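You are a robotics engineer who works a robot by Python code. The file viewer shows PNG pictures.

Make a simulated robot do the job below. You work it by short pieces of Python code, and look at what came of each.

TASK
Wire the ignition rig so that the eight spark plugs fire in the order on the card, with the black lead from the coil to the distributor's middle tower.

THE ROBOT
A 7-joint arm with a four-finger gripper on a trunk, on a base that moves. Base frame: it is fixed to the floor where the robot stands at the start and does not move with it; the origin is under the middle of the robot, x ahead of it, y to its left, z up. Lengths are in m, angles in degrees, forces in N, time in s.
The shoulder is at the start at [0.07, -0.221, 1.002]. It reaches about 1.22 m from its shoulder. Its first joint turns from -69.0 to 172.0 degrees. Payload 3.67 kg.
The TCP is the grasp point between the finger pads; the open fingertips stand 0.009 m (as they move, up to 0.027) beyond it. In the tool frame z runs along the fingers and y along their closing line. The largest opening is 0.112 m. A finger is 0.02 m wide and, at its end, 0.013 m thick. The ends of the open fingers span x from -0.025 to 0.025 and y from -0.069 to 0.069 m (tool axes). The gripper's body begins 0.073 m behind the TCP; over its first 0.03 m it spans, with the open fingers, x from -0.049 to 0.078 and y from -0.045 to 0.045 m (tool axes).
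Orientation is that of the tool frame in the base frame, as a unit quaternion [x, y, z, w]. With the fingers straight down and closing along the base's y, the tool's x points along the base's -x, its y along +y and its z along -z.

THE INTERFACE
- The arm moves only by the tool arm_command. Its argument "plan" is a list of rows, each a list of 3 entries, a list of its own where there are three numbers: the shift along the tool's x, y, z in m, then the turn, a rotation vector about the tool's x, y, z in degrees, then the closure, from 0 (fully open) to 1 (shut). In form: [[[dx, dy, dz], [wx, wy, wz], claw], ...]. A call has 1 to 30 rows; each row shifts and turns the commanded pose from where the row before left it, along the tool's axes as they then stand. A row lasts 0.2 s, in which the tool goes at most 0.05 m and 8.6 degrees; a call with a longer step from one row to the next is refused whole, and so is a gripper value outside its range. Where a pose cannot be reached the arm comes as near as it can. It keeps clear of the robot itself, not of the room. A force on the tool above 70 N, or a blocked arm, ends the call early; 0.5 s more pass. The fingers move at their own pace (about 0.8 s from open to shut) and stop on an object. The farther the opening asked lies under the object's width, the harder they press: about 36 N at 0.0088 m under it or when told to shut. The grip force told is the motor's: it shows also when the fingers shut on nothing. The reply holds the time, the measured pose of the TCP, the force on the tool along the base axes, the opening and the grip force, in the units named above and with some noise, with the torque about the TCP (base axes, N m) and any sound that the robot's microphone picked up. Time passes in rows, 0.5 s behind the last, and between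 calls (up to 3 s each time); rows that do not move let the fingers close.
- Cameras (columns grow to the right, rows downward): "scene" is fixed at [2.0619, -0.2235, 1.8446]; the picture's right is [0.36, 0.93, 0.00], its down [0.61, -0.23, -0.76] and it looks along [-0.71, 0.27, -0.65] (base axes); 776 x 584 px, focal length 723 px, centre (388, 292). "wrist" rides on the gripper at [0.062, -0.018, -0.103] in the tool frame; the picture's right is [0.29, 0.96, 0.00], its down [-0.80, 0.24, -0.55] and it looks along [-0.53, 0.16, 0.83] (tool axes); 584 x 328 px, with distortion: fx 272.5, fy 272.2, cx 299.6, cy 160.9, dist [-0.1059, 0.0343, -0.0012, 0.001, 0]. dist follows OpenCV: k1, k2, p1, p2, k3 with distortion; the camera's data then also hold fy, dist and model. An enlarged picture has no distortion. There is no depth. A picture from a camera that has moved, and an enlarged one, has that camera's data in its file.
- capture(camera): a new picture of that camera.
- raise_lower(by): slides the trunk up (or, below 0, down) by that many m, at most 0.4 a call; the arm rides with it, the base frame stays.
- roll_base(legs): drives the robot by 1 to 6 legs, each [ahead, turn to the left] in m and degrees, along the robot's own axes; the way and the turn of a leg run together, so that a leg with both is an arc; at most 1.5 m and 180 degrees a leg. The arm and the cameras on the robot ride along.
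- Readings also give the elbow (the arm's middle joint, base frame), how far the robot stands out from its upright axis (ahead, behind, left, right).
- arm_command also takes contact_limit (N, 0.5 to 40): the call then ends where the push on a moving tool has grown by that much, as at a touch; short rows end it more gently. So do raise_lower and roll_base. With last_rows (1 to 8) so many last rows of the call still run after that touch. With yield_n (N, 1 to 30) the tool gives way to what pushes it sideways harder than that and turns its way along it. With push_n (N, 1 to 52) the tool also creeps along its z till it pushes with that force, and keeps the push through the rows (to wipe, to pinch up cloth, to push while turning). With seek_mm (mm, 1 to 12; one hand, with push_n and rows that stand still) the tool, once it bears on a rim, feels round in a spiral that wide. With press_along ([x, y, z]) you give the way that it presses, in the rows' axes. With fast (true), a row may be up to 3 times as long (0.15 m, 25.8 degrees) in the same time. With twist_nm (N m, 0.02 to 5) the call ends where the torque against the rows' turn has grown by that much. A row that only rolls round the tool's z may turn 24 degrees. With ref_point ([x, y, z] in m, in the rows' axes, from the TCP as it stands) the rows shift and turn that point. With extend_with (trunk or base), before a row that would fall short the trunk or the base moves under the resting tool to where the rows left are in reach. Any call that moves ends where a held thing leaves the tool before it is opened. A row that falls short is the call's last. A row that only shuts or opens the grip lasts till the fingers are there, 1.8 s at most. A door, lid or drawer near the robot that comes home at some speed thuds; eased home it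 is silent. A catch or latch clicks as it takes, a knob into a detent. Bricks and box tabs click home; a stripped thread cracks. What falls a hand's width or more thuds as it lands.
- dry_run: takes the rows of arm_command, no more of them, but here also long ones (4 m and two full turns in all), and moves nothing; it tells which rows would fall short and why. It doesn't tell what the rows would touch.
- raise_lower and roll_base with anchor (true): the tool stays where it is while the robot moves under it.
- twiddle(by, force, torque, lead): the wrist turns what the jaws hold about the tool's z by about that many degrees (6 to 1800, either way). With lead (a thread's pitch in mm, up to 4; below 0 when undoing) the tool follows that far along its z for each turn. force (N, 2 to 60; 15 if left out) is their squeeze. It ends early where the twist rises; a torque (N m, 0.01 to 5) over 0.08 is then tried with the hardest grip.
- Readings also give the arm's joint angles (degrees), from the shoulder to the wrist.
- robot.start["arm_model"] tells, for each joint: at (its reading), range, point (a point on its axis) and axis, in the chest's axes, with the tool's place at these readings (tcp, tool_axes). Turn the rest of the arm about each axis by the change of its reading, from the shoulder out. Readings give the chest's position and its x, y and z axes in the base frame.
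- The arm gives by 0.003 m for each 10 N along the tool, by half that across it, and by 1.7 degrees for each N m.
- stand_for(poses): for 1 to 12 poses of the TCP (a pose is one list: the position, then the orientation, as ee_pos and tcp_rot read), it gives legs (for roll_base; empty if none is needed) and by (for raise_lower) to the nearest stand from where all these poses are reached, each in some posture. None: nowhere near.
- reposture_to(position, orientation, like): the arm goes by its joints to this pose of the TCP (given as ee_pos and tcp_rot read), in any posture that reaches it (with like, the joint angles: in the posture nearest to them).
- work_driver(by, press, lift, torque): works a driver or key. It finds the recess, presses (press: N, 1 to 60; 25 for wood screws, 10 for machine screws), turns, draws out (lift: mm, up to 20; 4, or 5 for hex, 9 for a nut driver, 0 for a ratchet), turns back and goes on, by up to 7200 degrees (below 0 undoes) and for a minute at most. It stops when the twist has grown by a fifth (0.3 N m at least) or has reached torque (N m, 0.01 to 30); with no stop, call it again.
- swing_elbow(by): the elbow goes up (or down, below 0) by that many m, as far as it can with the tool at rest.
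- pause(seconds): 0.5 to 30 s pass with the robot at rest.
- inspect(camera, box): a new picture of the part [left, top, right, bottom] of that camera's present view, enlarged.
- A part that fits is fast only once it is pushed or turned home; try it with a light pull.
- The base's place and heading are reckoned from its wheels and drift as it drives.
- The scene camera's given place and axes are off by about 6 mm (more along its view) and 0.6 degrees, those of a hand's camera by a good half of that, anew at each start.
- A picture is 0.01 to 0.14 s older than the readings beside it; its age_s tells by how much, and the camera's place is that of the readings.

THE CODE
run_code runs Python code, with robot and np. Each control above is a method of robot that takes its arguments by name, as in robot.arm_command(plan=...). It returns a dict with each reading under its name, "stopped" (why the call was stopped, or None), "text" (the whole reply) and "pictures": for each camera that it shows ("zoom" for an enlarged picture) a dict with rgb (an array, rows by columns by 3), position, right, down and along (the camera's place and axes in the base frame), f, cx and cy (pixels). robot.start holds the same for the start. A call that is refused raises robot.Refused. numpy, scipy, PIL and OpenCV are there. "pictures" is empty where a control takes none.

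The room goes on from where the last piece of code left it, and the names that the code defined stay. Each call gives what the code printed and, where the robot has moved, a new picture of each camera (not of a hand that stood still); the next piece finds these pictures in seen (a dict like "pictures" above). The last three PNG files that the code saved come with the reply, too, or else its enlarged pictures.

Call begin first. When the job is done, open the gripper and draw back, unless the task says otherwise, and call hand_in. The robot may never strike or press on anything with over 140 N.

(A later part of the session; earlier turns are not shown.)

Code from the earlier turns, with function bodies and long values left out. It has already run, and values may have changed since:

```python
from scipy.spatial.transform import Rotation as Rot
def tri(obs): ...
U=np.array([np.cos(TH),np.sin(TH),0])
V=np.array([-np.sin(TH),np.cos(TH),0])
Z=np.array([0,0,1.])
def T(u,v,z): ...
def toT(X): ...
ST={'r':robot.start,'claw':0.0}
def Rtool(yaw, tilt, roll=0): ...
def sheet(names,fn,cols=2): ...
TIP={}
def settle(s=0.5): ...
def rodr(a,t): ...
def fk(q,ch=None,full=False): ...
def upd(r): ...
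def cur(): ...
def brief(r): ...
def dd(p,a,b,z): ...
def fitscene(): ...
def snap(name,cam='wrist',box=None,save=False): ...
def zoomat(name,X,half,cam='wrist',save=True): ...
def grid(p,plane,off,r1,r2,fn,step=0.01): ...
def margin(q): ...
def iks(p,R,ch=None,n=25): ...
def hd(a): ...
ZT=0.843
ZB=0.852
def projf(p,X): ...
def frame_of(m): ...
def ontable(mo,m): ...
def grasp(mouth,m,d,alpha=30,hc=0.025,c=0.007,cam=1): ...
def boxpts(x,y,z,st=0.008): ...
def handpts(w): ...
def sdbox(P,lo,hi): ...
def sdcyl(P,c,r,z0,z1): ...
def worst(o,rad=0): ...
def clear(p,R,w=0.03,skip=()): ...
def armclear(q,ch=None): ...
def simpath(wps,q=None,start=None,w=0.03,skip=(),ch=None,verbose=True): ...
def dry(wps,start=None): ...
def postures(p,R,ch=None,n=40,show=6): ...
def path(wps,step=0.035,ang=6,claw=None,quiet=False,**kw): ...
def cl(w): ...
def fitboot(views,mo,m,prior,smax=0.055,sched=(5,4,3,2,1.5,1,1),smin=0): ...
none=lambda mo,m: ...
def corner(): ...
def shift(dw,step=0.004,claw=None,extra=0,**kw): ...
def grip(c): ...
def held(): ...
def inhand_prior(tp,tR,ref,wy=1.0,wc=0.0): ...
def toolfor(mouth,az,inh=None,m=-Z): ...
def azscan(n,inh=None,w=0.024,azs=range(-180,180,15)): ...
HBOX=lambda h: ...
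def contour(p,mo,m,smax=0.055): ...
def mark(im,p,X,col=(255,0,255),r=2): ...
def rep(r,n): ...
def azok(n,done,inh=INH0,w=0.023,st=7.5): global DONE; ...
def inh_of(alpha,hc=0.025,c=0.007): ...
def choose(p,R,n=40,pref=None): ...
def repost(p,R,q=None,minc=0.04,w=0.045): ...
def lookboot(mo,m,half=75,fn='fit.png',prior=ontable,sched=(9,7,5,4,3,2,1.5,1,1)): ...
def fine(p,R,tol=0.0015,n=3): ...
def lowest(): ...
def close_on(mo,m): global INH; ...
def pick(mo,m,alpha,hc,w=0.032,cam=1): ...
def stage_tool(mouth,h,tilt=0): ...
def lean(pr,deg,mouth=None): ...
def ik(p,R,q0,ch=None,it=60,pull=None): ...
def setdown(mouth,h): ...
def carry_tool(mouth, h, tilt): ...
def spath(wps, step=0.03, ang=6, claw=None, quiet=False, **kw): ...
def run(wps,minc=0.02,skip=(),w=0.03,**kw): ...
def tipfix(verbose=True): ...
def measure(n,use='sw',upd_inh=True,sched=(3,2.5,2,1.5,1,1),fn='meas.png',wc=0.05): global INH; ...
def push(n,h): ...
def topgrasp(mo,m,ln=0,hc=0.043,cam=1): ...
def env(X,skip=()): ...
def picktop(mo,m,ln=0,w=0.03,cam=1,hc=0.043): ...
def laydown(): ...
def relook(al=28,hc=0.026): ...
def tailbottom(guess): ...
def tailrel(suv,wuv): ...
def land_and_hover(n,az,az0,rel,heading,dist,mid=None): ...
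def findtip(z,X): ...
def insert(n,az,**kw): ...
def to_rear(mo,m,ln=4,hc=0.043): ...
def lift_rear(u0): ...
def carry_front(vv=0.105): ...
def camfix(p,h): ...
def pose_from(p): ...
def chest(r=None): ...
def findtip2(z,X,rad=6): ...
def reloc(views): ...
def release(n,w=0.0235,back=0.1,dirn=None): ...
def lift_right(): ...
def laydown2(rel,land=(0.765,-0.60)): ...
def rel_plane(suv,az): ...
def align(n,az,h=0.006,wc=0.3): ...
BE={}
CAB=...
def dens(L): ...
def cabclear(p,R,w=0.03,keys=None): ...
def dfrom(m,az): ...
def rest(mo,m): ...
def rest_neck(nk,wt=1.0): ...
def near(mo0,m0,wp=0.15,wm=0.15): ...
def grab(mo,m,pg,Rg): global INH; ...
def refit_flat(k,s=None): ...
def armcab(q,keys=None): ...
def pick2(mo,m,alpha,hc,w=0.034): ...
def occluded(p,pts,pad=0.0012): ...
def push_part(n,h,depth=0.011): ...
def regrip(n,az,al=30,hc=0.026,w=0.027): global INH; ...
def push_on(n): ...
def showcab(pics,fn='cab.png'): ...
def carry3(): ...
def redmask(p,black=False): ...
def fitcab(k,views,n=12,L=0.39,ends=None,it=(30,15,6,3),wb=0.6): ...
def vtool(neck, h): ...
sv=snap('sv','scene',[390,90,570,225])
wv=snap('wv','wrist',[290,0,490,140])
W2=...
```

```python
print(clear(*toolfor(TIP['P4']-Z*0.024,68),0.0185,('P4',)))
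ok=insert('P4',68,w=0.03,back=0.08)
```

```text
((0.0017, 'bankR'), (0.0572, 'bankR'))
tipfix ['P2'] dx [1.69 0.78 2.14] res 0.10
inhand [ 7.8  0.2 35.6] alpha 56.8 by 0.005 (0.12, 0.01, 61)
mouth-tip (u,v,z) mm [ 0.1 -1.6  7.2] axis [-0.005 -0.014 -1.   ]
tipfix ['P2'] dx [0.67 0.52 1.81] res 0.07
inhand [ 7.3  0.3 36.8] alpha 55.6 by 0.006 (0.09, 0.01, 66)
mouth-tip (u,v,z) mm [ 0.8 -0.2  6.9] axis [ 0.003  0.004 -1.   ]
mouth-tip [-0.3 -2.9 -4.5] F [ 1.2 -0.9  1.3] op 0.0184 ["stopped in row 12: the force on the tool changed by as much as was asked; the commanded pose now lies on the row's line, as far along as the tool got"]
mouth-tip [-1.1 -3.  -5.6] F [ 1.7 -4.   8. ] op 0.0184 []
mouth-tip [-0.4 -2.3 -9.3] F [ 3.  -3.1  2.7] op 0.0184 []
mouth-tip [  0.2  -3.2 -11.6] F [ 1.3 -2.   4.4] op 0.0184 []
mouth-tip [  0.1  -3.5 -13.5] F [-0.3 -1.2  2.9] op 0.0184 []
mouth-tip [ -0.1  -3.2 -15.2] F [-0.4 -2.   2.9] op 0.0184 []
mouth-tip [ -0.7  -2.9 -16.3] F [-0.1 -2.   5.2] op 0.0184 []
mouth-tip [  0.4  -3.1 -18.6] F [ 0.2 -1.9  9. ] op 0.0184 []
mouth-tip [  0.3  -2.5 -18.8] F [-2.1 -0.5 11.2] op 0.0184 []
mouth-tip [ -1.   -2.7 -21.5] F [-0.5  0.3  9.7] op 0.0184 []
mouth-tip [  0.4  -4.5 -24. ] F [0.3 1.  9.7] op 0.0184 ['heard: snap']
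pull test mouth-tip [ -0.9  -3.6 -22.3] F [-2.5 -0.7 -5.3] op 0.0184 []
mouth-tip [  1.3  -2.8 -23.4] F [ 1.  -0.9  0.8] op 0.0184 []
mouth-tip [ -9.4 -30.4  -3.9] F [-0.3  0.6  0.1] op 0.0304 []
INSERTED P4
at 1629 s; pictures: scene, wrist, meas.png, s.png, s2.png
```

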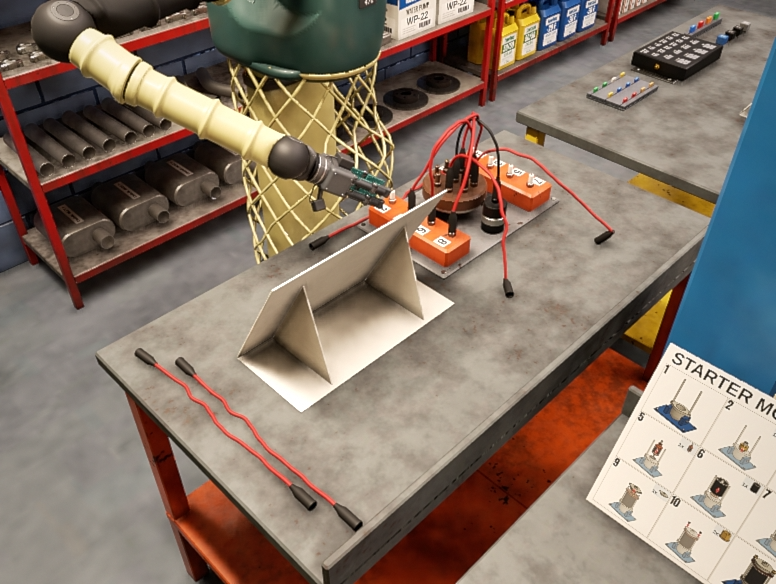

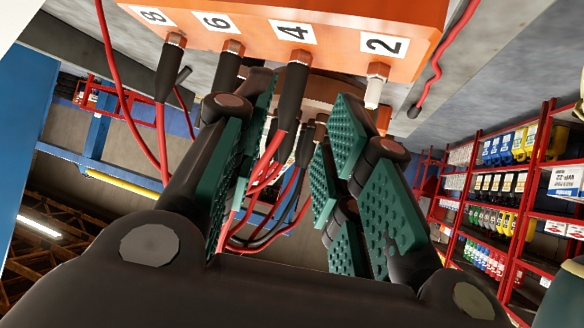

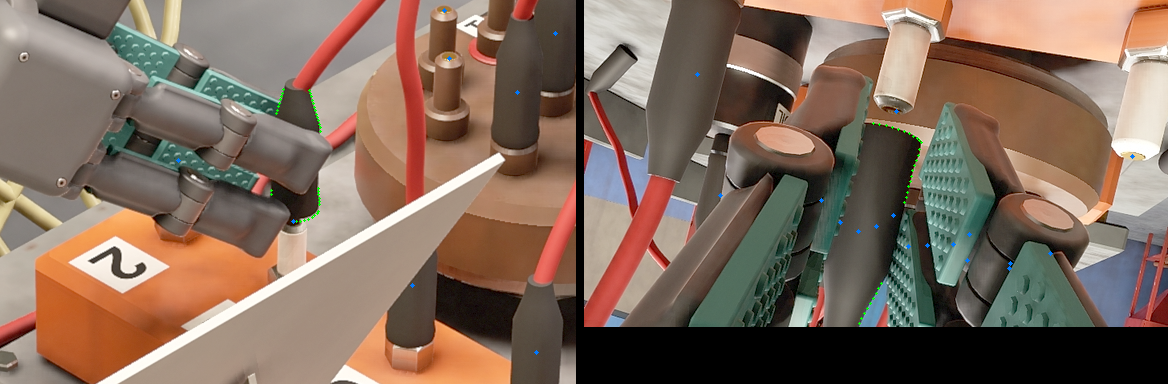

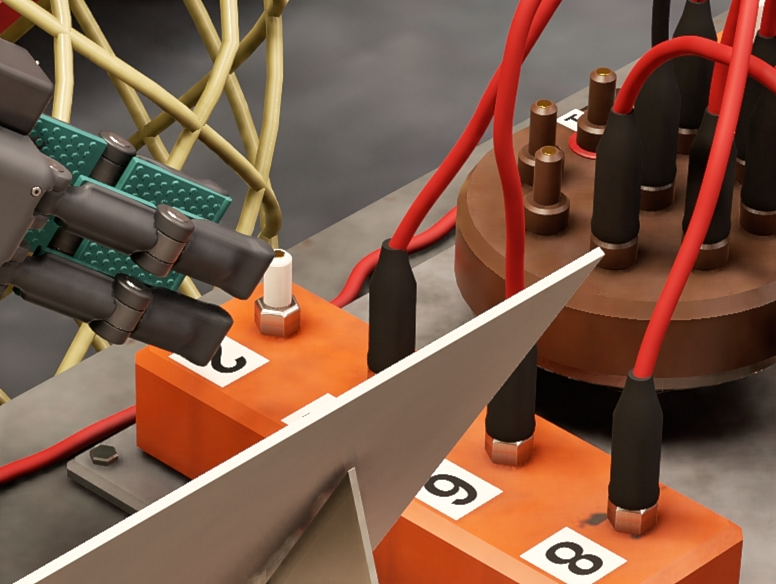

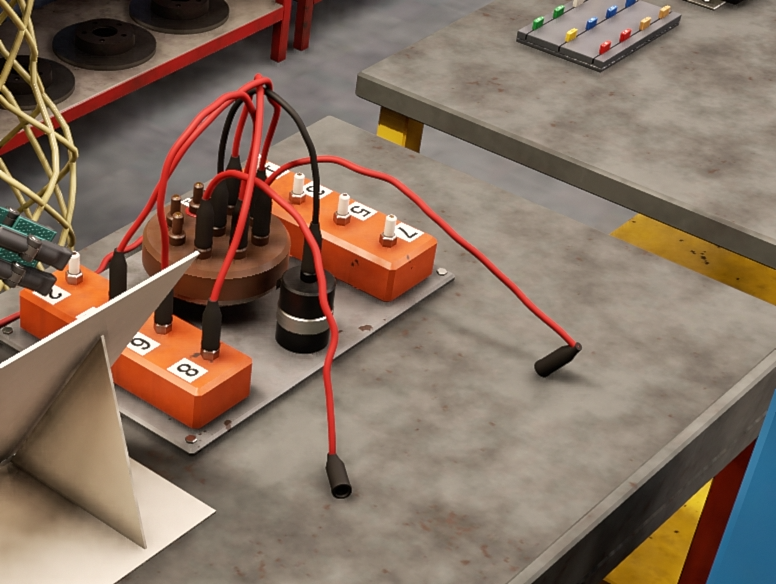

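```python
CAB['T3']=[(0.869,0.158,0.996),(0.885,0.17,1.06),(0.89,0.15,1.12),(0.89,0.10,1.14),(0.875,0.04,1.10),(0.855,0.0,1.03),(0.844,-0.03,0.972)]
p,R=cur()
wps=[(p+Z*0.12-U*0.01,R),(T(0.84,-0.05,1.3),Rtool(50,20)),(T(1.0,0.12,1.3),Rtool(30,0))]
r=run(wps,step=0.03,w=0.03,claw=cl(0.08))
r=upd(robot.swing_elbow(by=0.1));settle(1)
wA=snap('wA','wrist',None,save=True)
r=run([(T(1.13,0.20,1.12),Rtool(22,0))],step=0.025,w=0.08);settle(1)
wB=snap('wB','wrist',None,save=True);sv=snap('sv','scene',[400,80,640,260],save=True)
```

```text
sim True [123.  35.  64.  97. -64. -82.  26.] (0.0764, 'P4')
every row is in reach
t 1633.8 T [0.9992 0.121  1.2978] F [0.5, 0.2, 0.4] op 0.0803 gf 0.0 q [123.7, 34.6, 63.3, 97.7, -63.4, -81.4, 26.0] stop None []
   err mm [-1.1  0.6 -2.2] elbow [ 0.7  -0.26  1.58] lean [0.0005, -0.0003]
sim True [117.  12.  41.  76. -48. -61.  20.] (0.1775, 'coil')
every row is in reach
t 1639.8 T [1.1304 0.1988 1.1198] F [0.1, 0.3, -0.1] op 0.0803 gf 0.0 q [117.2, 11.6, 40.5, 75.5, -47.8, -61.2, 19.7] stop None []
   err mm [ 0.9 -1.  -0.2] elbow [ 0.79 -0.07  1.55] lean [0.0003, -0.0003]
at 1641 s; pictures: scene, wrist, wA.png, wB.png, sv.png
```

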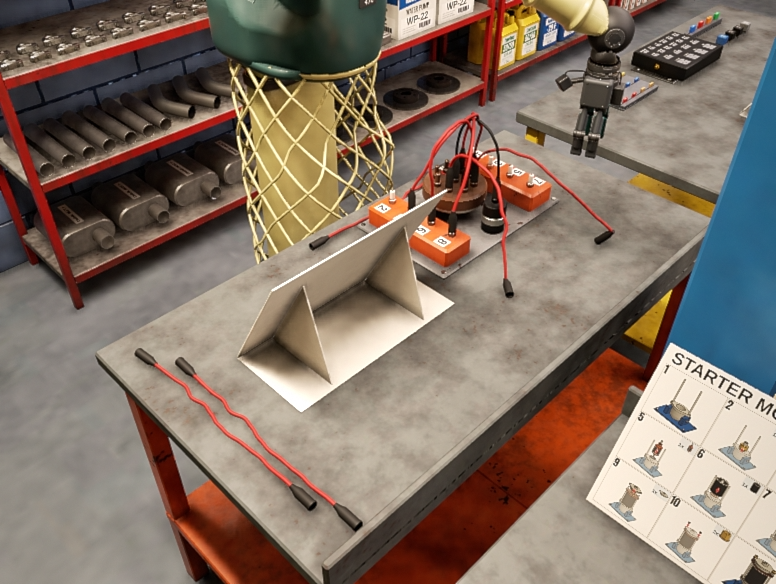

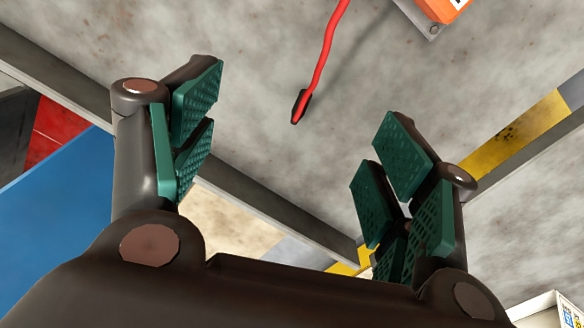

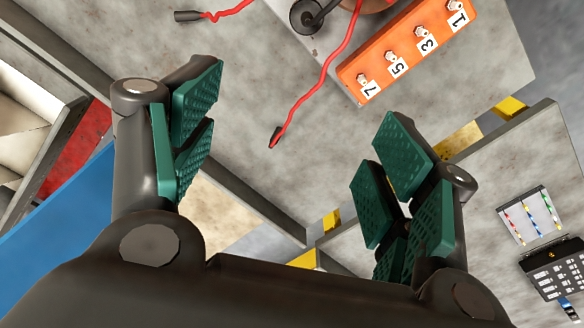

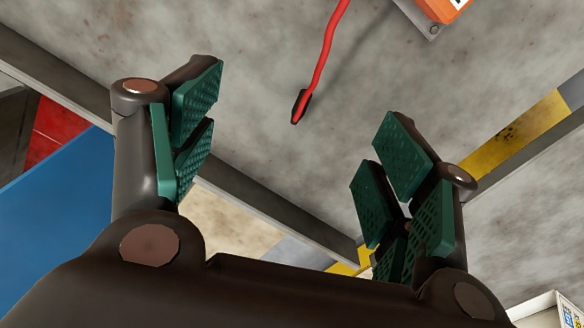

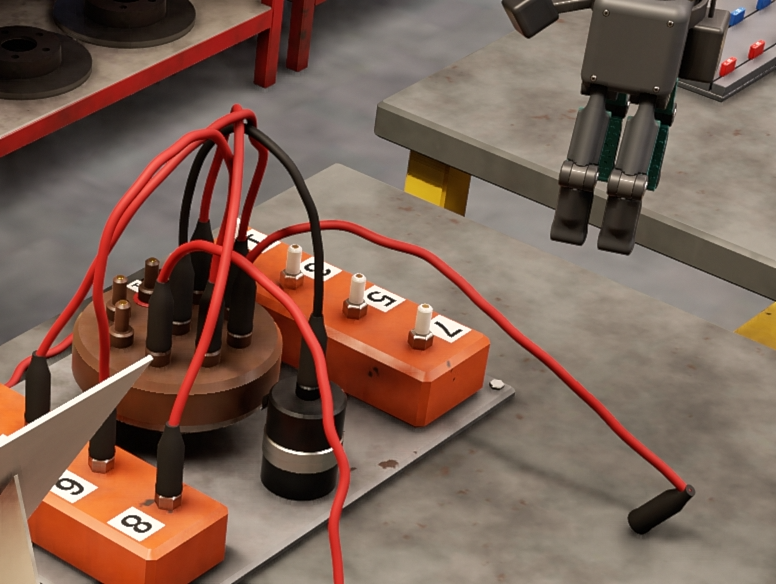

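```python
nk,res=tri([(sv,687,490),(wB,293.5,122),(wA,272,146)]);print(toT(nk),res)
CAB['T4'][-1]=tuple(toT(nk));fitcab('T4',[sv,wA,wB]);showcab([sv,wB])
P=dens(CAB['T4']);sl=np.r_[0,np.cumsum(np.linalg.norm(np.diff(P[::-1],axis=0),axis=1))]
at=lambda s_:np.array([np.interp(s_,sl,P[::-1,i]) for i in range(3)])
g=at(0.055);t=at(0.03)-at(0.085);t/=np.linalg.norm(t);hg=np.degrees(np.arctan2(t@V,t@U));print(toT(g),toT(t),hg,np.degrees(np.arcsin(t[2])))
```

```text
[1.2053 0.2556 0.8894] [0.0005, 0.0026, 0.0028]
T4 [(0.894, 0.133, 0.996), (0.915, 0.143, 1.023), (0.945, 0.155, 1.039), (0.977, 0.164, 1.041), (1.007, 0.176, 1.036), (1.035, 0.184, 1.024), (1.062, 0.188, 1.007), (1.086, 0.198, 0.987), (1.109, 0.212, 0.97), (1.133, 0.223, 0.951), (1.157, 0.233, 0.93), (1.181, 0.243, 0.909), (1.205, 0.256, 0.889)] len 0.399
[1.1658 0.2367 0.9223] [ 0.7177  0.3052 -0.6259] 23.039522658266304 -38.74916244423903
at 1641 s; pictures: cab.png
```

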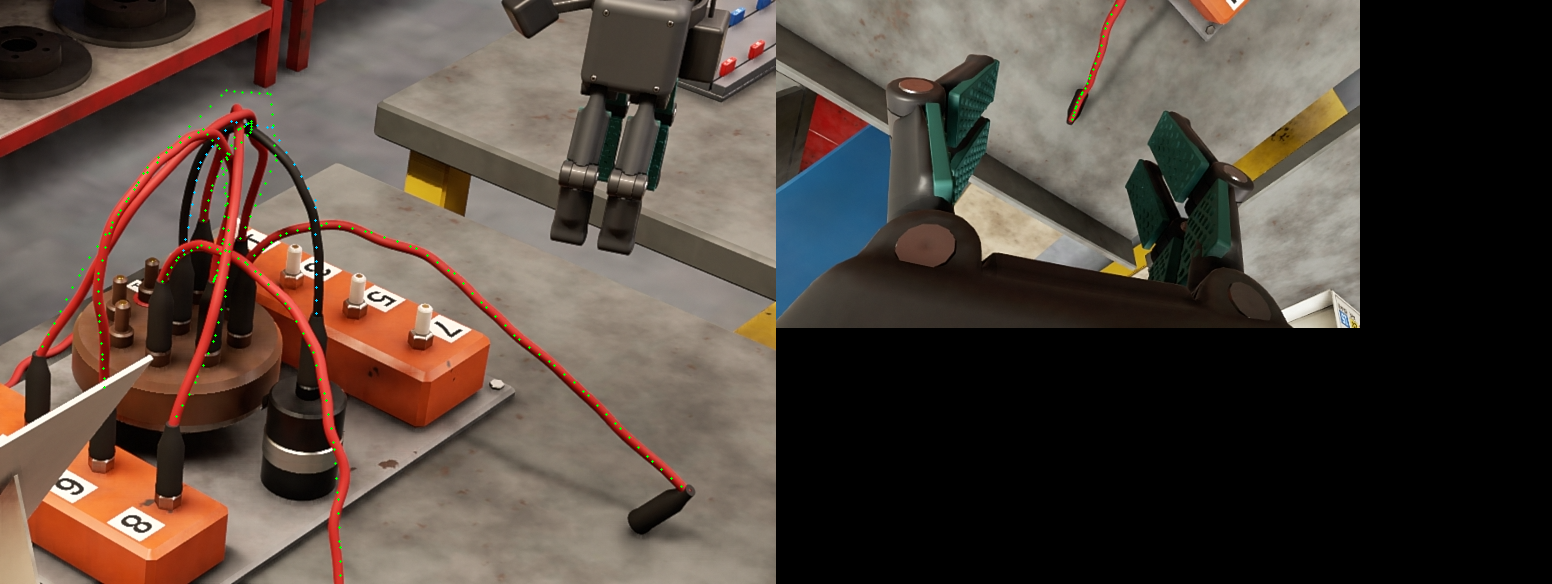

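```python
Rg=Rtool(23,0);pg=g+Z*0.002
r=run([(pg+Z*0.07,Rg)],step=0.015,w=0.03,claw=cl(0.03));settle(0.8)
w=snap('w','wrist',[200,0,400,160],save=True)
r=run([(pg,Rg)],step=0.008,w=0.03,contact_limit=3);settle(0.8)
w=snap('w1','wrist',[200,0,400,160],save=True)
if r:
    grip(cl(0.012));r=grip(cl(0.004));r=settle(0.7);print(r['opening'],r['grip_force'])
s=snap('s2','scene',[540,160,690,272],save=True)
```

```text
sim True [105.   6.  40.  64. -49. -58.  17.] (0.1303, 'table')
every row is in reach
t 1644.3 T [1.1665 0.2381 0.9951] F [-0.6, 0.4, -0.7] op 0.0305 gf 0.0 q [105.4, 5.4, 39.7, 63.4, -48.4, -57.7, 17.2] stop None []
   err mm [0.1 1.6 0.8] elbow [ 0.83 -0.01  1.45] lean [0.0002, -0.0002]
sim True [100.   4.  38.  61. -50. -55.  17.] (0.0603, 'table')
every row is in reach
t 1649.0 T [1.166  0.2377 0.9259] F [0.3, 0.2, 0.1] op 0.0305 gf 0.1 q [100.3, 4.2, 38.3, 60.7, -49.9, -54.6, 16.7] stop None []
   err mm [-0.3  1.   1.6] elbow [0.84 0.   1.4 ] lean [0.0003, -0.0001]
0.0063 31.4
at 1652 s; pictures: scene, wrist, w.png, w1.png, s2.png
```

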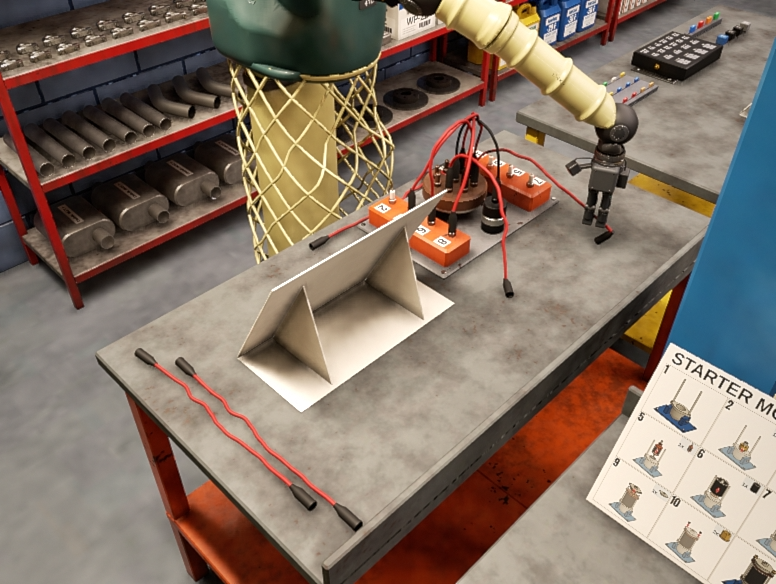

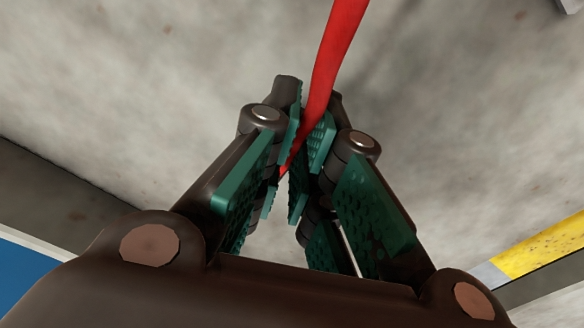

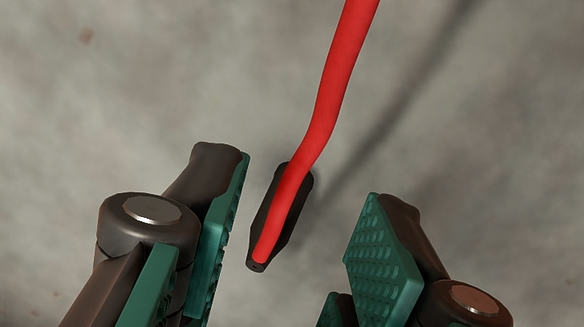

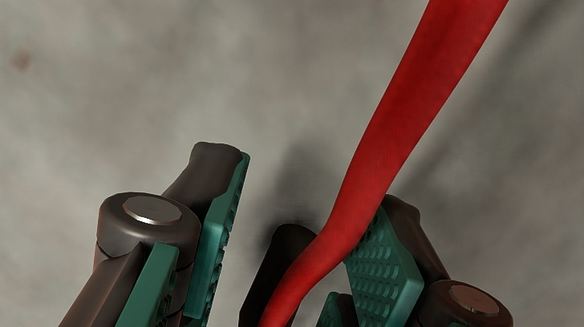

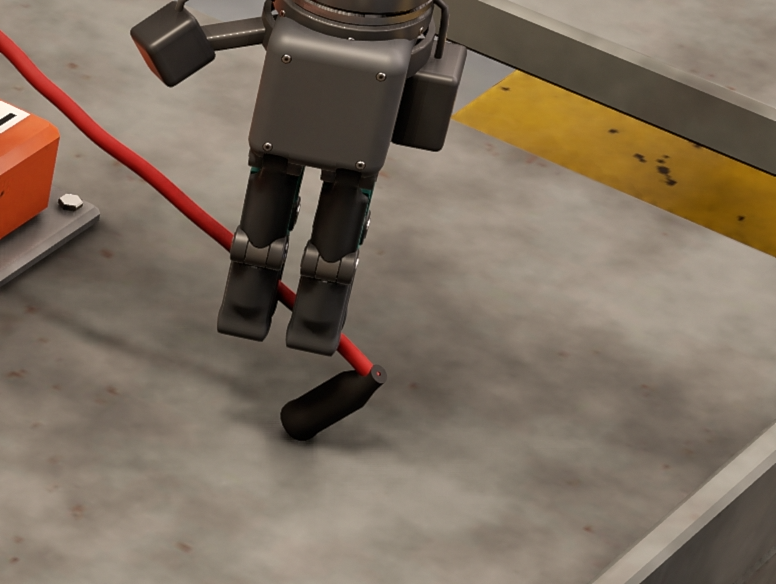

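```python
def polar(n,rad,h,z): c=TIP[n]+hd(h)*rad;c[2]=z;return c,Rtool(h,0)
wps=[polar('T4',0.291,21.5,0.96),polar('T4',0.291,34,0.965),polar('T4',0.30,47,0.96)]
r=run(wps,w=0.02,step=0.01,ang=3,contact_limit=4);settle(2)
s=snap('s2','scene',[520,120,670,232],save=True)
```

```text
sim True [104.  -1.  43.  68. -53. -55.   5.] (0.0797, 'bankL')
every row is in reach
t 1659.3 T [1.1002 0.3523 0.9583] F [0.5, -0.7, 0.4] op 0.0063 gf 31.5 q [103.0, -0.9, 43.0, 67.6, -54.3, -55.0, 6.1] stop None []
   err mm [ 1.1  0.8 -1.7] elbow [0.83 0.05 1.44] lean [0.0003, 0.0]
at 1663 s; pictures: scene, wrist, s2.png
```

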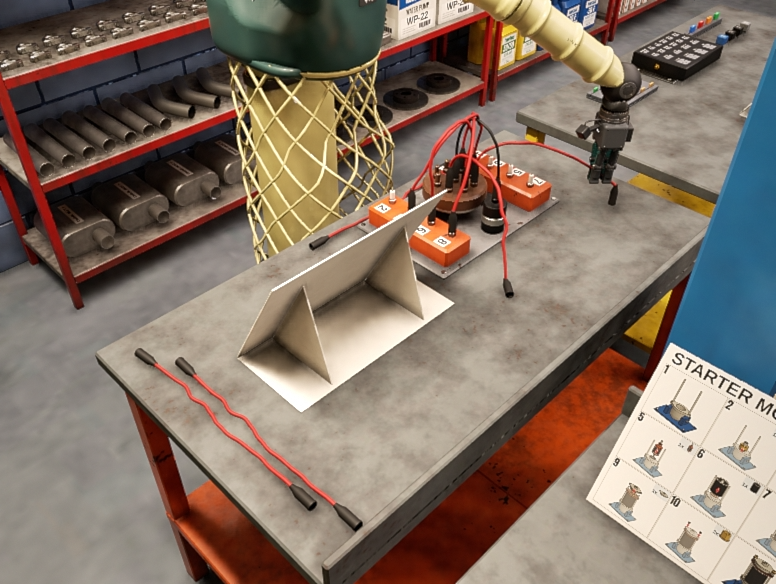

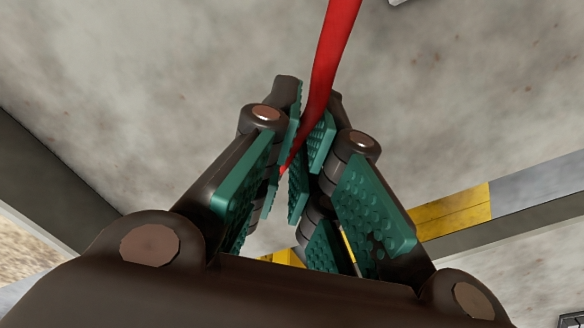

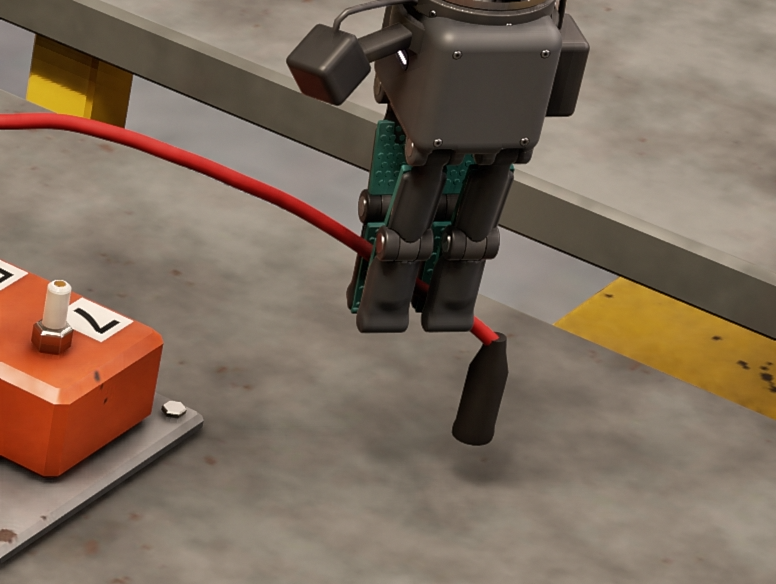

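```python
INH=inh_of(55,0.034)
mo=TIP['T4']+hd(47)*0.366;mo[2]=ZB;m=hd(47);pg,Rg=grasp(mo,m,-Z,55,0.034);print(toT(mo),clear(pg,Rg,0.034))
def way4(az): return [(pg+Z*0.06,Rg),carry_tool(T(1.06,0.42,1.02),65,20),carry_tool(T(0.94,0.41,1.08),95,45),carry_tool(T(0.85,0.33,1.06),az+180,70),toolfor(TIP['P3']+Z*0.04,az),toolfor(TIP['P3']-Z*0.02,az)]
L=postures(pg,Rg,n=60,show=12)
for az in (-75,-50):
  print(az,clear(*toolfor(TIP['P3']-Z*0.023,az),0.028,('P3',)))
  for q in L[:12]:
    if fk(q,None,True)[2][3][2]<1.35: continue
    ok,q1,out=simpath(way4(az),q=q,start=(pg,Rg),verbose=False,w=0.02,skip=('P3',));print(az,q.round(),ok,q1.round(),min(min(o) for o in out[1:]),min(armcab(q1,['T2','T3','T5','C']).values()))
```

```text
[1.1438 0.4003 0.852 ] ((0.002, 'table'), (0.0533, 'bankL'))
    [ 62.  17. 100.  77.  55.  51.  17.] m40 elbow [ 0.77 -0.11  1.12] (0.0279, 'T5')
    [80. 16. 71. 77. 67. 35. 30.] m39 elbow [ 0.82 -0.09  1.25] (0.0726, 'coil')
    [93.  8. 48. 77. 77. 19. 41.] m31 elbow [ 0.84 -0.03  1.35] (0.0945, 'P7')
    [  95.    7.   44.   77. -102.  -17. -137.] m30 elbow [ 0.84 -0.02  1.37] (0.0945, 'P7')
    [  83.   15.   67.   77. -111.  -32. -148.] m24 elbow [ 0.82 -0.09  1.27] (0.079, 'coil')
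    [ 103.   -4.   26.   77. -105.   -3. -117.] m19 elbow [0.83 0.07 1.43] (0.0946, 'P7')
    [103.  -5.  26.  77.  73.   2.  66.] m18 elbow [0.83 0.07 1.43] (0.0945, 'P7')
    [104.  -6.  24.  77.  48.   1.  92.] m17 elbow [0.82 0.08 1.44] (0.0945, 'P7')
    [ 104.   -6.   24.   77. -134.   -1.  -86.] m17 elbow [0.82 0.08 1.44] (0.0946, 'P7')
    [104.  -6.  24.  77.  30.   1. 111.] m17 elbow [0.82 0.08 1.44] (0.0946, 'P7')
    [104.  -6.  23.  77.  10.   1. 131.] m17 elbow [0.82 0.09 1.44] (0.0946, 'P7')
    [104.  -6.  23.  77. -11.   1. 152.] m17 elbow [0.82 0.09 1.44] (0.0946, 'P7')
-75 ((0.0005, 'bankL'), (0.0617, 'bankL'))
-75 [93.  8. 48. 77. 77. 19. 41.] True [109. -18.  36.  97. 104.  86.  -5.] (0.0035, 'bankL') 0.204
-75 [  95.    7.   44.   77. -102.  -17. -137.] False [ 109.   -6.   38.   99.  -81.  -95. -172.] (0.0035, 'bankL') 0.132
-75 [ 103.   -4.   26.   77. -105.   -3. -117.] False [ 132.  -23.    9.  120. -164.    2. -100.] (0.0035, 'bankL') 0.064
-75 [103.  -5.  26.  77.  73.   2.  66.] False [112. -23.  32.  97. -70. -80. 172.] (0.0035, 'bankL') 0.224
-75 [104.  -6.  24.  77.  48.   1.  92.] False [112. -23.  32.  97. -70. -80. 172.] (0.0035, 'bankL') 0.224
-75 [ 104.   -6.   24.   77. -134.   -1.  -86.] False [ 132.  -23.    9.  120. -164.    2. -100.] (0.0035, 'bankL') 0.064
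-75 [104.  -6.  24.  77.  30.   1. 111.] False [112. -23.  32.  97. -70. -80. 172.] (0.0035, 'bankL') 0.224
-75 [104.  -6.  23.  77.  10.   1. 131.] False [112. -23.  32.  97. -70. -80. 172.] (0.0035, 'bankL') 0.224
-75 [104.  -6.  23.  77. -11.   1. 152.] False [112. -23.  32.  97. -70. -80. 172.] (0.0035, 'bankL') 0.224
-50 ((0.0005, 'bankL'), (0.0528, 'bankL'))
-50 [93.  8. 48. 77. 77. 19. 41.] True [112. -20.  35. 109.  85.  79.  -7.] (0.0035, 'bankL') 0.222
-50 [  95.    7.   44.   77. -102.  -17. -137.] False [ 114.  -23.   32.  115. -100.  -76. -172.] (0.0035, 'bankL') 0.23
-50 [ 103.   -4.   26.   77. -105.   -3. -117.] False [ 114.  -23.   32.  115. -100.  -76. -172.] (0.0035, 'bankL') 0.23
-50 [103.  -5.  26.  77.  73.   2.  66.] False [115. -23.  33. 109. -92. -76. 172.] (0.0035, 'bankL') 0.233
-50 [104.  -6.  24.  77.  48.   1.  92.] False [115. -23.  33. 109. -92. -76. 172.] (0.0035, 'bankL') 0.233
-50 [ 104.   -6.   24.   77. -134.   -1.  -86.] False [ 114.  -23.   32.  115. -100.  -76. -172.] (0.0035, 'bankL') 0.23
-50 [104.  -6.  24.  77.  30.   1. 111.] False [115. -23.  33. 109. -92. -76. 172.] (0.0035, 'bankL') 0.233
-50 [104.  -6.  23.  77.  10.   1. 131.] False [115. -23.  33. 109. -92. -76. 172.] (0.0035, 'bankL') 0.233
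-50 [104.  -6.  23.  77. -11.   1. 152.] False [115. -23.  33. 109. -92. -76. 172.] (0.0035, 'bankL') 0.233
at 1663 s; pictures: none, as the robot has not moved
```

```python
r=spath([polar('T4',0.292,47,0.945)],step=0.004,contact_limit=4);settle(2.5)
r=spath([polar('T4',0.292,47,0.931)],step=0.002,contact_limit=3);settle(1)
s=snap('s1','scene',[550,140,650,215],save=True)
grip(cl(0.01));settle(0.5);grip(cl(0.035));settle(1)
shift(Z*0.08,step=0.008);settle(1.5)
s=snap('s2','scene',[550,140,650,215],save=True);w=snap('w','wrist',[200,30,400,170],save=True)
```

```text
t 1667.3 T [1.0938 0.3464 0.9452] F [0.7, 0.4, -0.4] op 0.0063 gf 31.6 q [102.7, -0.6, 42.3, 68.8, -54.8, -53.6, 6.2] stop None []
   err mm [0.3 0.5 0.2] elbow [0.83 0.04 1.43] lean [0.0003, 0.0]
t 1673.4 T [1.0931 0.3451 0.9307] F [-0.6, -0.2, -1.0] op 0.0063 gf 31.4 q [101.6, -0.7, 41.9, 68.1, -54.5, -52.9, 5.7] stop None []
   err mm [ 0.2 -1.  -0.3] elbow [0.83 0.05 1.43] lean [0.0003, 0.0]
at 1683 s; pictures: scene, wrist, s1.png, s2.png, w.png
```

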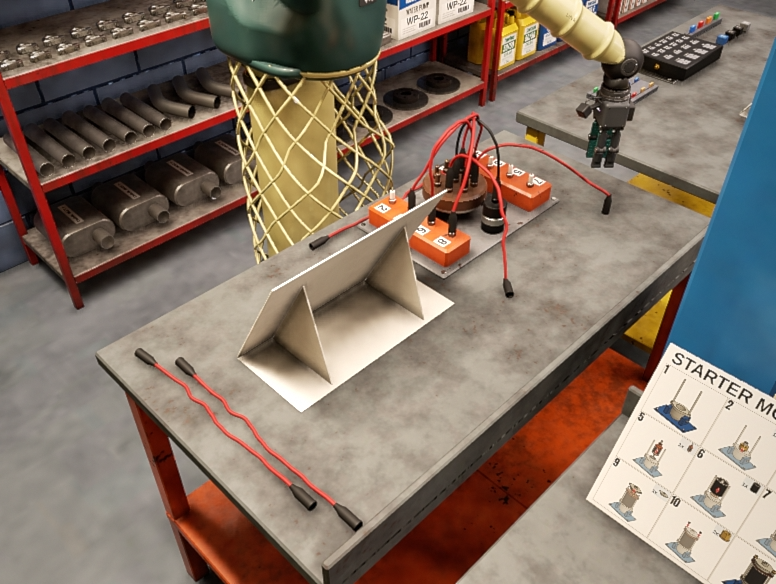

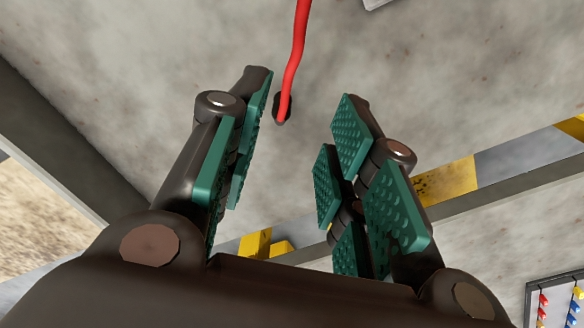

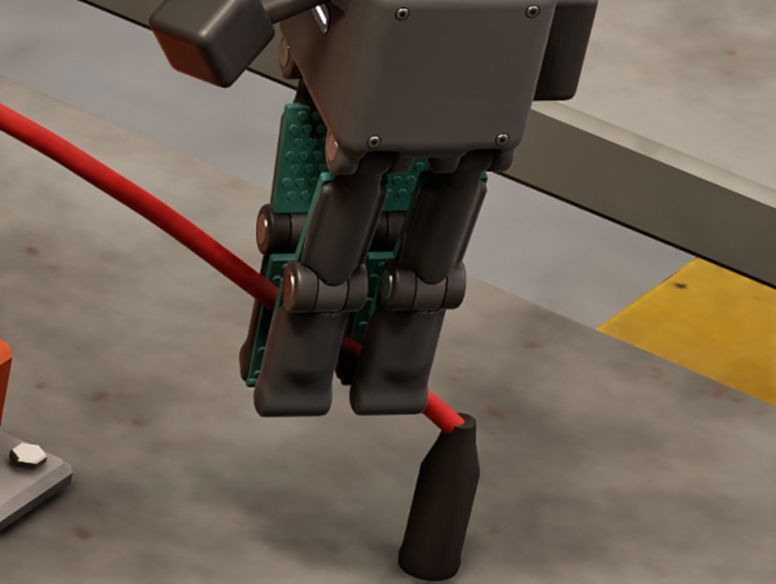

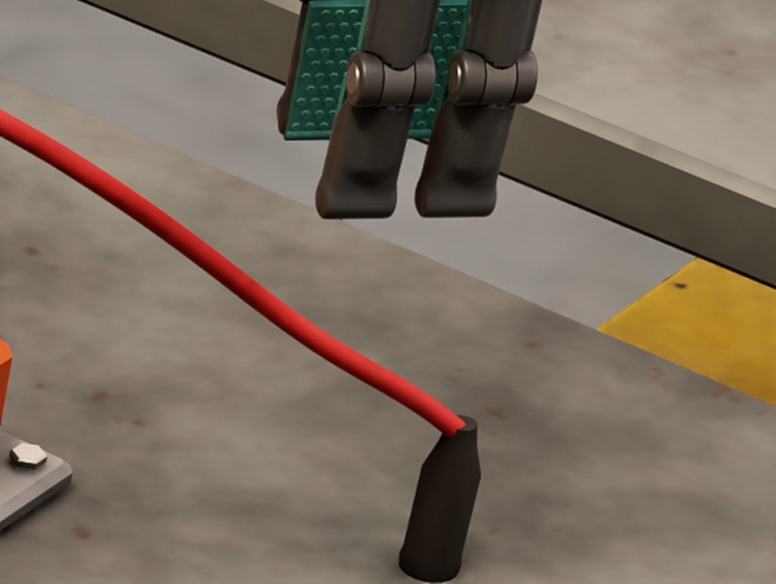

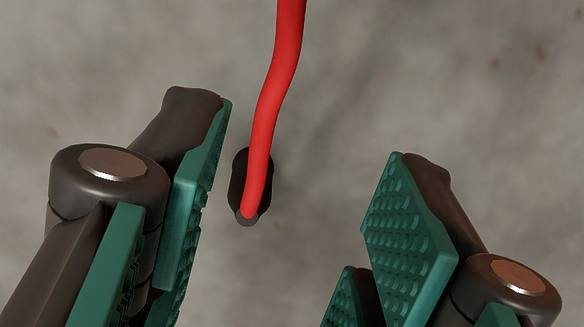

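```python
nk,res=tri([(s,468,423),(w,246,216)]);print(toT(nk),res)
mo=nk.copy();mo[2]=ZT;m=-Z
mo,m,q,ims=fitboot([s,w],mo,m,rest_neck(nk,0.3),sched=(4,3,2,1.5,1,1));print(toT(mo),toT(m),q);sheet(ims,'fit.png',2);BE['T4']=(mo,m)
CAB['T4']=[(0.894,0.133,0.996),(0.92,0.16,1.035),(0.97,0.215,1.035),(1.04,0.29,0.985),tuple(toT(nk))]
INH=inh_of(24,0.028,0.009)
for az in (-110,-90,-70):
    pg,Rg=grasp(mo,m,dfrom(m,az),24,0.028,c=0.009);print(az,clear(pg,Rg,0.034),cabclear(pg,Rg,0.034,['T4']),cabclear(pg,Rg,0.019,['T4']))
    L=postures(pg,Rg,n=40,show=5)
for az in (-90,-70,-50):
    print('P3',az);L=postures(*toolfor(TIP['P3'],az),n=40,show=5)
```

```text
[1.124  0.3767 0.8964] [0.0002, 0.0002]
[1.1226 0.3754 0.8432] [-0.0013  0.0035 -1.    ] (0.1, 0.01, 153)
-110 ((0.0078, 'table'), (0.0929, 'table')) {'T4': 0.013} {'T4': 0.005}
-90 ((0.0079, 'table'), (0.093, 'table')) {'T4': 0.012} {'T4': 0.005}
    [ 77. -13.  74.  34.  78.  91. -38.] m10 elbow [0.8  0.16 1.23] (0.1396, 'T3')
    [ 84. -16.  52.  34. 102.  83. -38.] m7 elbow [0.8  0.18 1.27] (0.177, 'T3')
    [ 84. -16.  50.  34. -76. -83. 142.] m7 elbow [0.8  0.19 1.27] (0.1792, 'T3')
    [ 88. -21.  30.  34. 125.  77. -41.] m2 elbow [0.79 0.22 1.3 ] (0.1949, 'table')
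    [ 57. -20. 147.  34.  -2. 105. -56.] m0 elbow [0.73 0.21 1.11] (0.0738, 'T2')
-70 ((0.0079, 'table'), (0.093, 'table')) {'T4': 0.009} {'T4': 0.004}
    [ 71.  -6.  91.  48.  54.  94. -52.] m17 elbow [0.8  0.1  1.18] (0.0913, 'T3')
    [  80.   -7.   71.   48. -105.  -86.  132.] m16 elbow [0.82 0.12 1.24] (0.1414, 'T3')
    [ 81.  -8.  68.  48.  78.  84. -48.] m15 elbow [0.82 0.12 1.25] (0.1479, 'T3')
    [ 57. -10. 123.  48.  19. 104. -64.] m11 elbow [0.75 0.13 1.09] (0.0271, 'T2')
    [ 91. -15.  42.  48. 107.  71. -48.] m8 elbow [0.81 0.17 1.33] (0.1949, 'table')
P3 -90
    [ 98.  11.  62. 105.  92.  86.   3.] m29 elbow [ 0.83 -0.05  1.4 ] (0.201, 'T2')
    [121. -11.  33. 105. 121.  53.  -8.] m12 elbow [0.76 0.13 1.59] (0.2172, 'P3')
    [ 77.  17.  85. 105.  76. 109.   0.] m6 elbow [ 0.81 -0.11  1.23] (0.1406, 'T2')
    [123. -14.  31. 105. -55. -50. 170.] m2 elbow [0.75 0.16 1.6 ] (0.2172, 'P3')
    [128. -23.  24. 105. 140.  42. -21.] m0 elbow [0.7  0.23 1.61] (0.2172, 'P3')
P3 -70
    [101.  10.  59. 110.  86.  82. -10.] m33 elbow [ 0.83 -0.05  1.43] (0.205, 'T2')
    [115.  -1.  43. 110.  98.  63. -11.] m22 elbow [0.8  0.05 1.54] (0.2151, 'P1')
    [  87.   16.   73.  110. -104.  -98.  168.] m4 elbow [ 0.83 -0.1   1.31] (0.1719, 'T2')
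    [118.  -5.  40. 110. -78. -58. 168.] m4 elbow [0.79 0.08 1.56] (0.2151, 'P1')
    [ 73.  18.  88. 110.  65. 112. -18.] m3 elbow [ 0.8  -0.12  1.2 ] (0.1295, 'T2')
P3 -50
    [106.   9.  53. 115.  80.  75. -22.] m29 elbow [ 0.82 -0.04  1.47] (0.2073, 'P1')
    [111.   5.  48. 115. -97. -68. 159.] m13 elbow [ 0.81 -0.    1.51] (0.2073, 'P1')
    [ 76.  20.  84. 115.  60. 107. -34.] m8 elbow [ 0.8  -0.13  1.22] (0.1402, 'T2')
    [127. -15.  31. 115.  99.  40. -22.] m8 elbow [0.73 0.17 1.62] (0.2073, 'P1')
    [131. -22.  27. 115. -74. -32. 155.] m1 elbow [0.69 0.22 1.63] (0.2073, 'P1')
at 1683 s; pictures: fit.png
```

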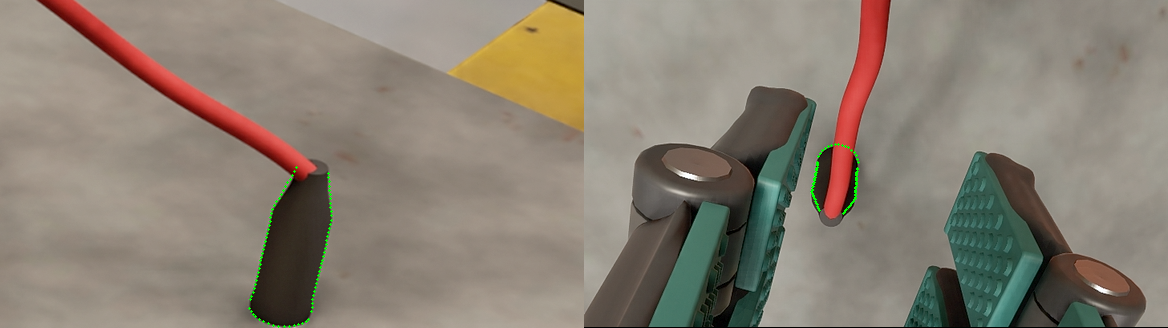

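```python
p,R=cur()
pf,Rf=T(1.12,0.30,1.30),Rtool(30,50)
ok,q,out=simpath([(p+Z*0.15,R),(pf,Rf)])
r=run([(p+Z*0.15,R),(pf,Rf)],step=0.03)
q=np.array(ST['r']['joint angles']);print(q)
L=postures(pf,Rf,n=60,show=12)
```

```text
-> [1.0929 0.3461 1.1614] ok [117.   3.  47.  72. -47. -65.   4.] [(0.1367, 'bankL'), (0.2187, 'P7'), (0.3101, 'coil')]
 -> [1.12 0.3  1.3 ] ok [147. -10.  13. 100. -66.  11.  58.] [(0.2524, 'P7'), (0.3052, 'coil'), (0.4051, 'coil')]
sim True [147. -10.  13. 100. -66.  11.  58.] (0.1367, 'bankL')
every row is in reach
t 1687.7 T [1.1211 0.2995 1.3002] F [0.1, -0.5, -0.3] op 0.0345 gf 0.1 q [146.6, -8.9, 13.8, 100.7, -63.3, 10.1, 55.1] stop None []
   err mm [1.2 0.  0.2] elbow [0.63 0.1  1.76] lean [0.0001, 0.0001]
[146.6  -8.9  13.8 100.7 -63.3  10.1  55.1]
    [ 126.   23.   53.  100.   71.   31. -112.] m44 elbow [ 0.73 -0.16  1.62] (0.3891, 'card')
    [ 111.   30.   73.  100.   66.   46. -122.] m44 elbow [ 0.76 -0.21  1.51] (0.3176, 'card')
    [ 113.   29.   71.  100. -114.  -45.   59.] m44 elbow [ 0.76 -0.21  1.52] (0.3248, 'card')
    [  97.   31.   91.  100.   60.   58. -129.] m43 elbow [ 0.78 -0.23  1.41] (0.2565, 'card')
    [ 133.   17.   42.  100. -108.  -22.   75.] m37 elbow [ 0.71 -0.12  1.67] (0.405, 'coil')
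    [139.  10.  33. 100.  68.  13. -94.] m31 elbow [ 0.68 -0.06  1.71] (0.405, 'coil')
    [142.   3.  25. 100.  48.   6. -68.] m26 elbow [ 0.66 -0.    1.74] (0.405, 'coil')
    [143.   1.  24. 100.  32.   4. -49.] m24 elbow [0.66 0.01 1.74] (0.4051, 'coil')
    [144.  -0.  22. 100.   4.   4. -20.] m23 elbow [0.65 0.03 1.75] (0.4051, 'coil')
    [144.  -2.  21. 100. -13.   4.  -2.] m21 elbow [0.65 0.04 1.75] (0.4051, 'coil')
    [145.  -5.  18. 100. -48.   6.  36.] m18 elbow [0.64 0.06 1.75] (0.4051, 'coil')
    [147. -12.  12. 100. -68.  13.  62.] m11 elbow [0.62 0.12 1.75] (0.4051, 'coil')
at 1688 s; pictures: scene, wrist
```

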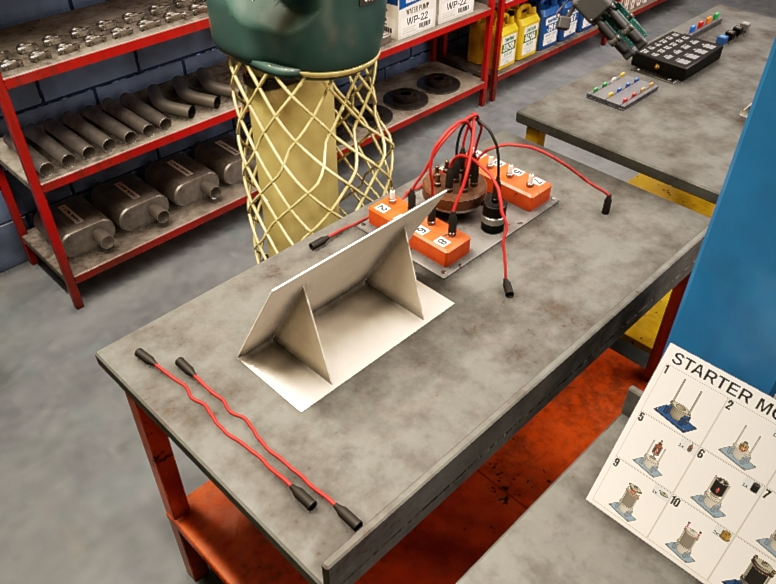

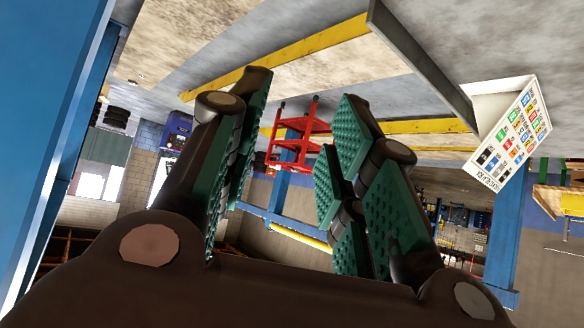

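```python
def repost(p,R,like,minc=0.06):
    q0=np.array(ST['r']['joint angles']);q1,ok=ik(p,R,np.array(like,float),None,60);print('target',ok,q1.round())
    W=[]
    for t in np.linspace(0,1,21):
        q=q0+(q1-q0)*t;tp,tR=fk(q)[:2];W.append((min(min(clear(tp,tR,0.05))[0],armclear(q)[0],min(cabclear(tp,tR,0.05).values()),min(armcab(q).values())),toT(tp).round(2).tolist()))
    print(min(W),[w[1] for w in W[::4]])
    if not ok or min(W)[0]<minc: print('NOT MOVED');return None
    r=upd(robot.reposture_to(position=p.tolist(),orientation=Rot.from_matrix(R).as_quat().tolist(),like=q1.tolist()));brief(r);print('elbow',toT(r['elbow']).round(2),chest()[0]);return r
AZ=-70;pg,Rg=grasp(mo,m,dfrom(m,AZ),24,0.028,c=0.009)
ph=T(1.08,0.38,1.25)
r=repost(ph,Rg,[115,10,55,85,100,70,-45])
```

```text
target True [117.  -4.  58.  67. 111.  89. -48.]
(0.222, [1.12, 0.3, 1.3]) [[1.12, 0.3, 1.3], [1.15, 0.42, 1.36], [1.2, 0.45, 1.42], [1.23, 0.4, 1.41], [1.19, 0.36, 1.32], [1.08, 0.38, 1.25]]
t 1693.3 T [1.0816 0.3806 1.2494] F [-0.7, 0.3, 0.7] op 0.0345 gf 0.1 q [116.6, -3.5, 59.0, 67.3, 110.2, 89.6, -47.9] stop None []
elbow [0.79 0.07 1.56] [0.1293 0.3    1.3481]
at 1693 s; pictures: scene, wrist
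```

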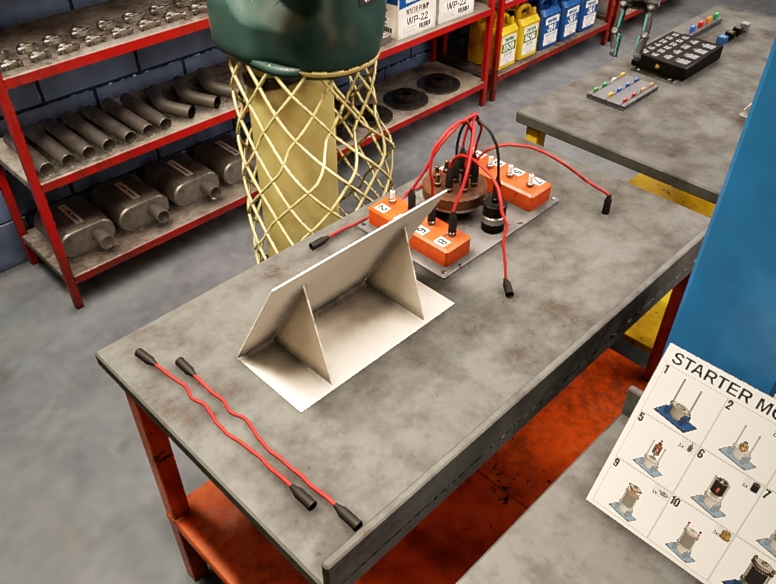

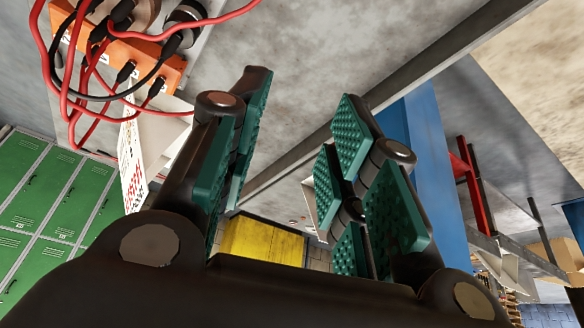

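```python
wC=snap('wC','wrist',[20,0,250,180])
AZ=-72;pg,Rg=grasp(mo,m,dfrom(m,AZ),24,0.028,c=0.009)
wps=[(pg-Rg[:,2]*0.12,Rg),(pg-Rg[:,2]*0.05,Rg)]
ok,q,out=simpath(wps+[(pg,Rg)],w=0.034);print(armcab(q))
r=run(wps,w=0.036,claw=cl(0.036),step=0.02,ang=5)
settle(1)
w2=zoomat('w2',mo-m*0.027,90,save=False)
a,b,q,ims=fitboot([s,w,w2],mo,m,near(mo,m,0.1,0.1),sched=(4,3,2,1.5,1,1))
print(toT(a),toT(b),q,toT(a-mo)*1000)
sheet(ims[2:],'fit.png',1)
```

```text
-> [1.1008 0.4426 0.9901] ok [ 96. -14.  51.  51. 104.  81. -45.] [(0.1177, 'table'), (0.2029, 'table'), (0.28, 'T3')]
 -> [1.1095 0.4157 0.926 ] ok [ 92. -14.  49.  49. 102.  77. -46.] [(0.0537, 'table'), (0.1388, 'table'), (0.2316, 'T3')]
 -> [1.1158 0.3966 0.8803] ok [ 89. -13.  47.  47. 101.  75. -46.] [(0.0079, 'table'), (0.093, 'table'), (0.1949, 'table')]
{'T4': 0.143, 'T5': 0.163, 'C': 0.133, 'T3': 0.106, 'T6': 0.22, 'T2': 0.128}
sim True [ 92. -14.  49.  49. 102.  77. -46.] (0.0537, 'table')
every row is in reach
t 1698.3 T [1.1073 0.4143 0.9254] F [0.4, -1.2, 0.0] op 0.0345 gf 0.0 q [92.1, -13.3, 49.4, 49.7, 102.1, 77.6, -45.7] stop None []
   err mm [-1.4 -2.2 -0.6] elbow [0.81 0.16 1.34] lean [0.0002, 0.0001]
[1.1225 0.3758 0.8407] [-0.0074  0.0117 -0.9999] (0.15, -0.1, 226) [-0.1216  0.3611 -2.4596]
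at 1699 s; pictures: scene, wrist, fit.png
```

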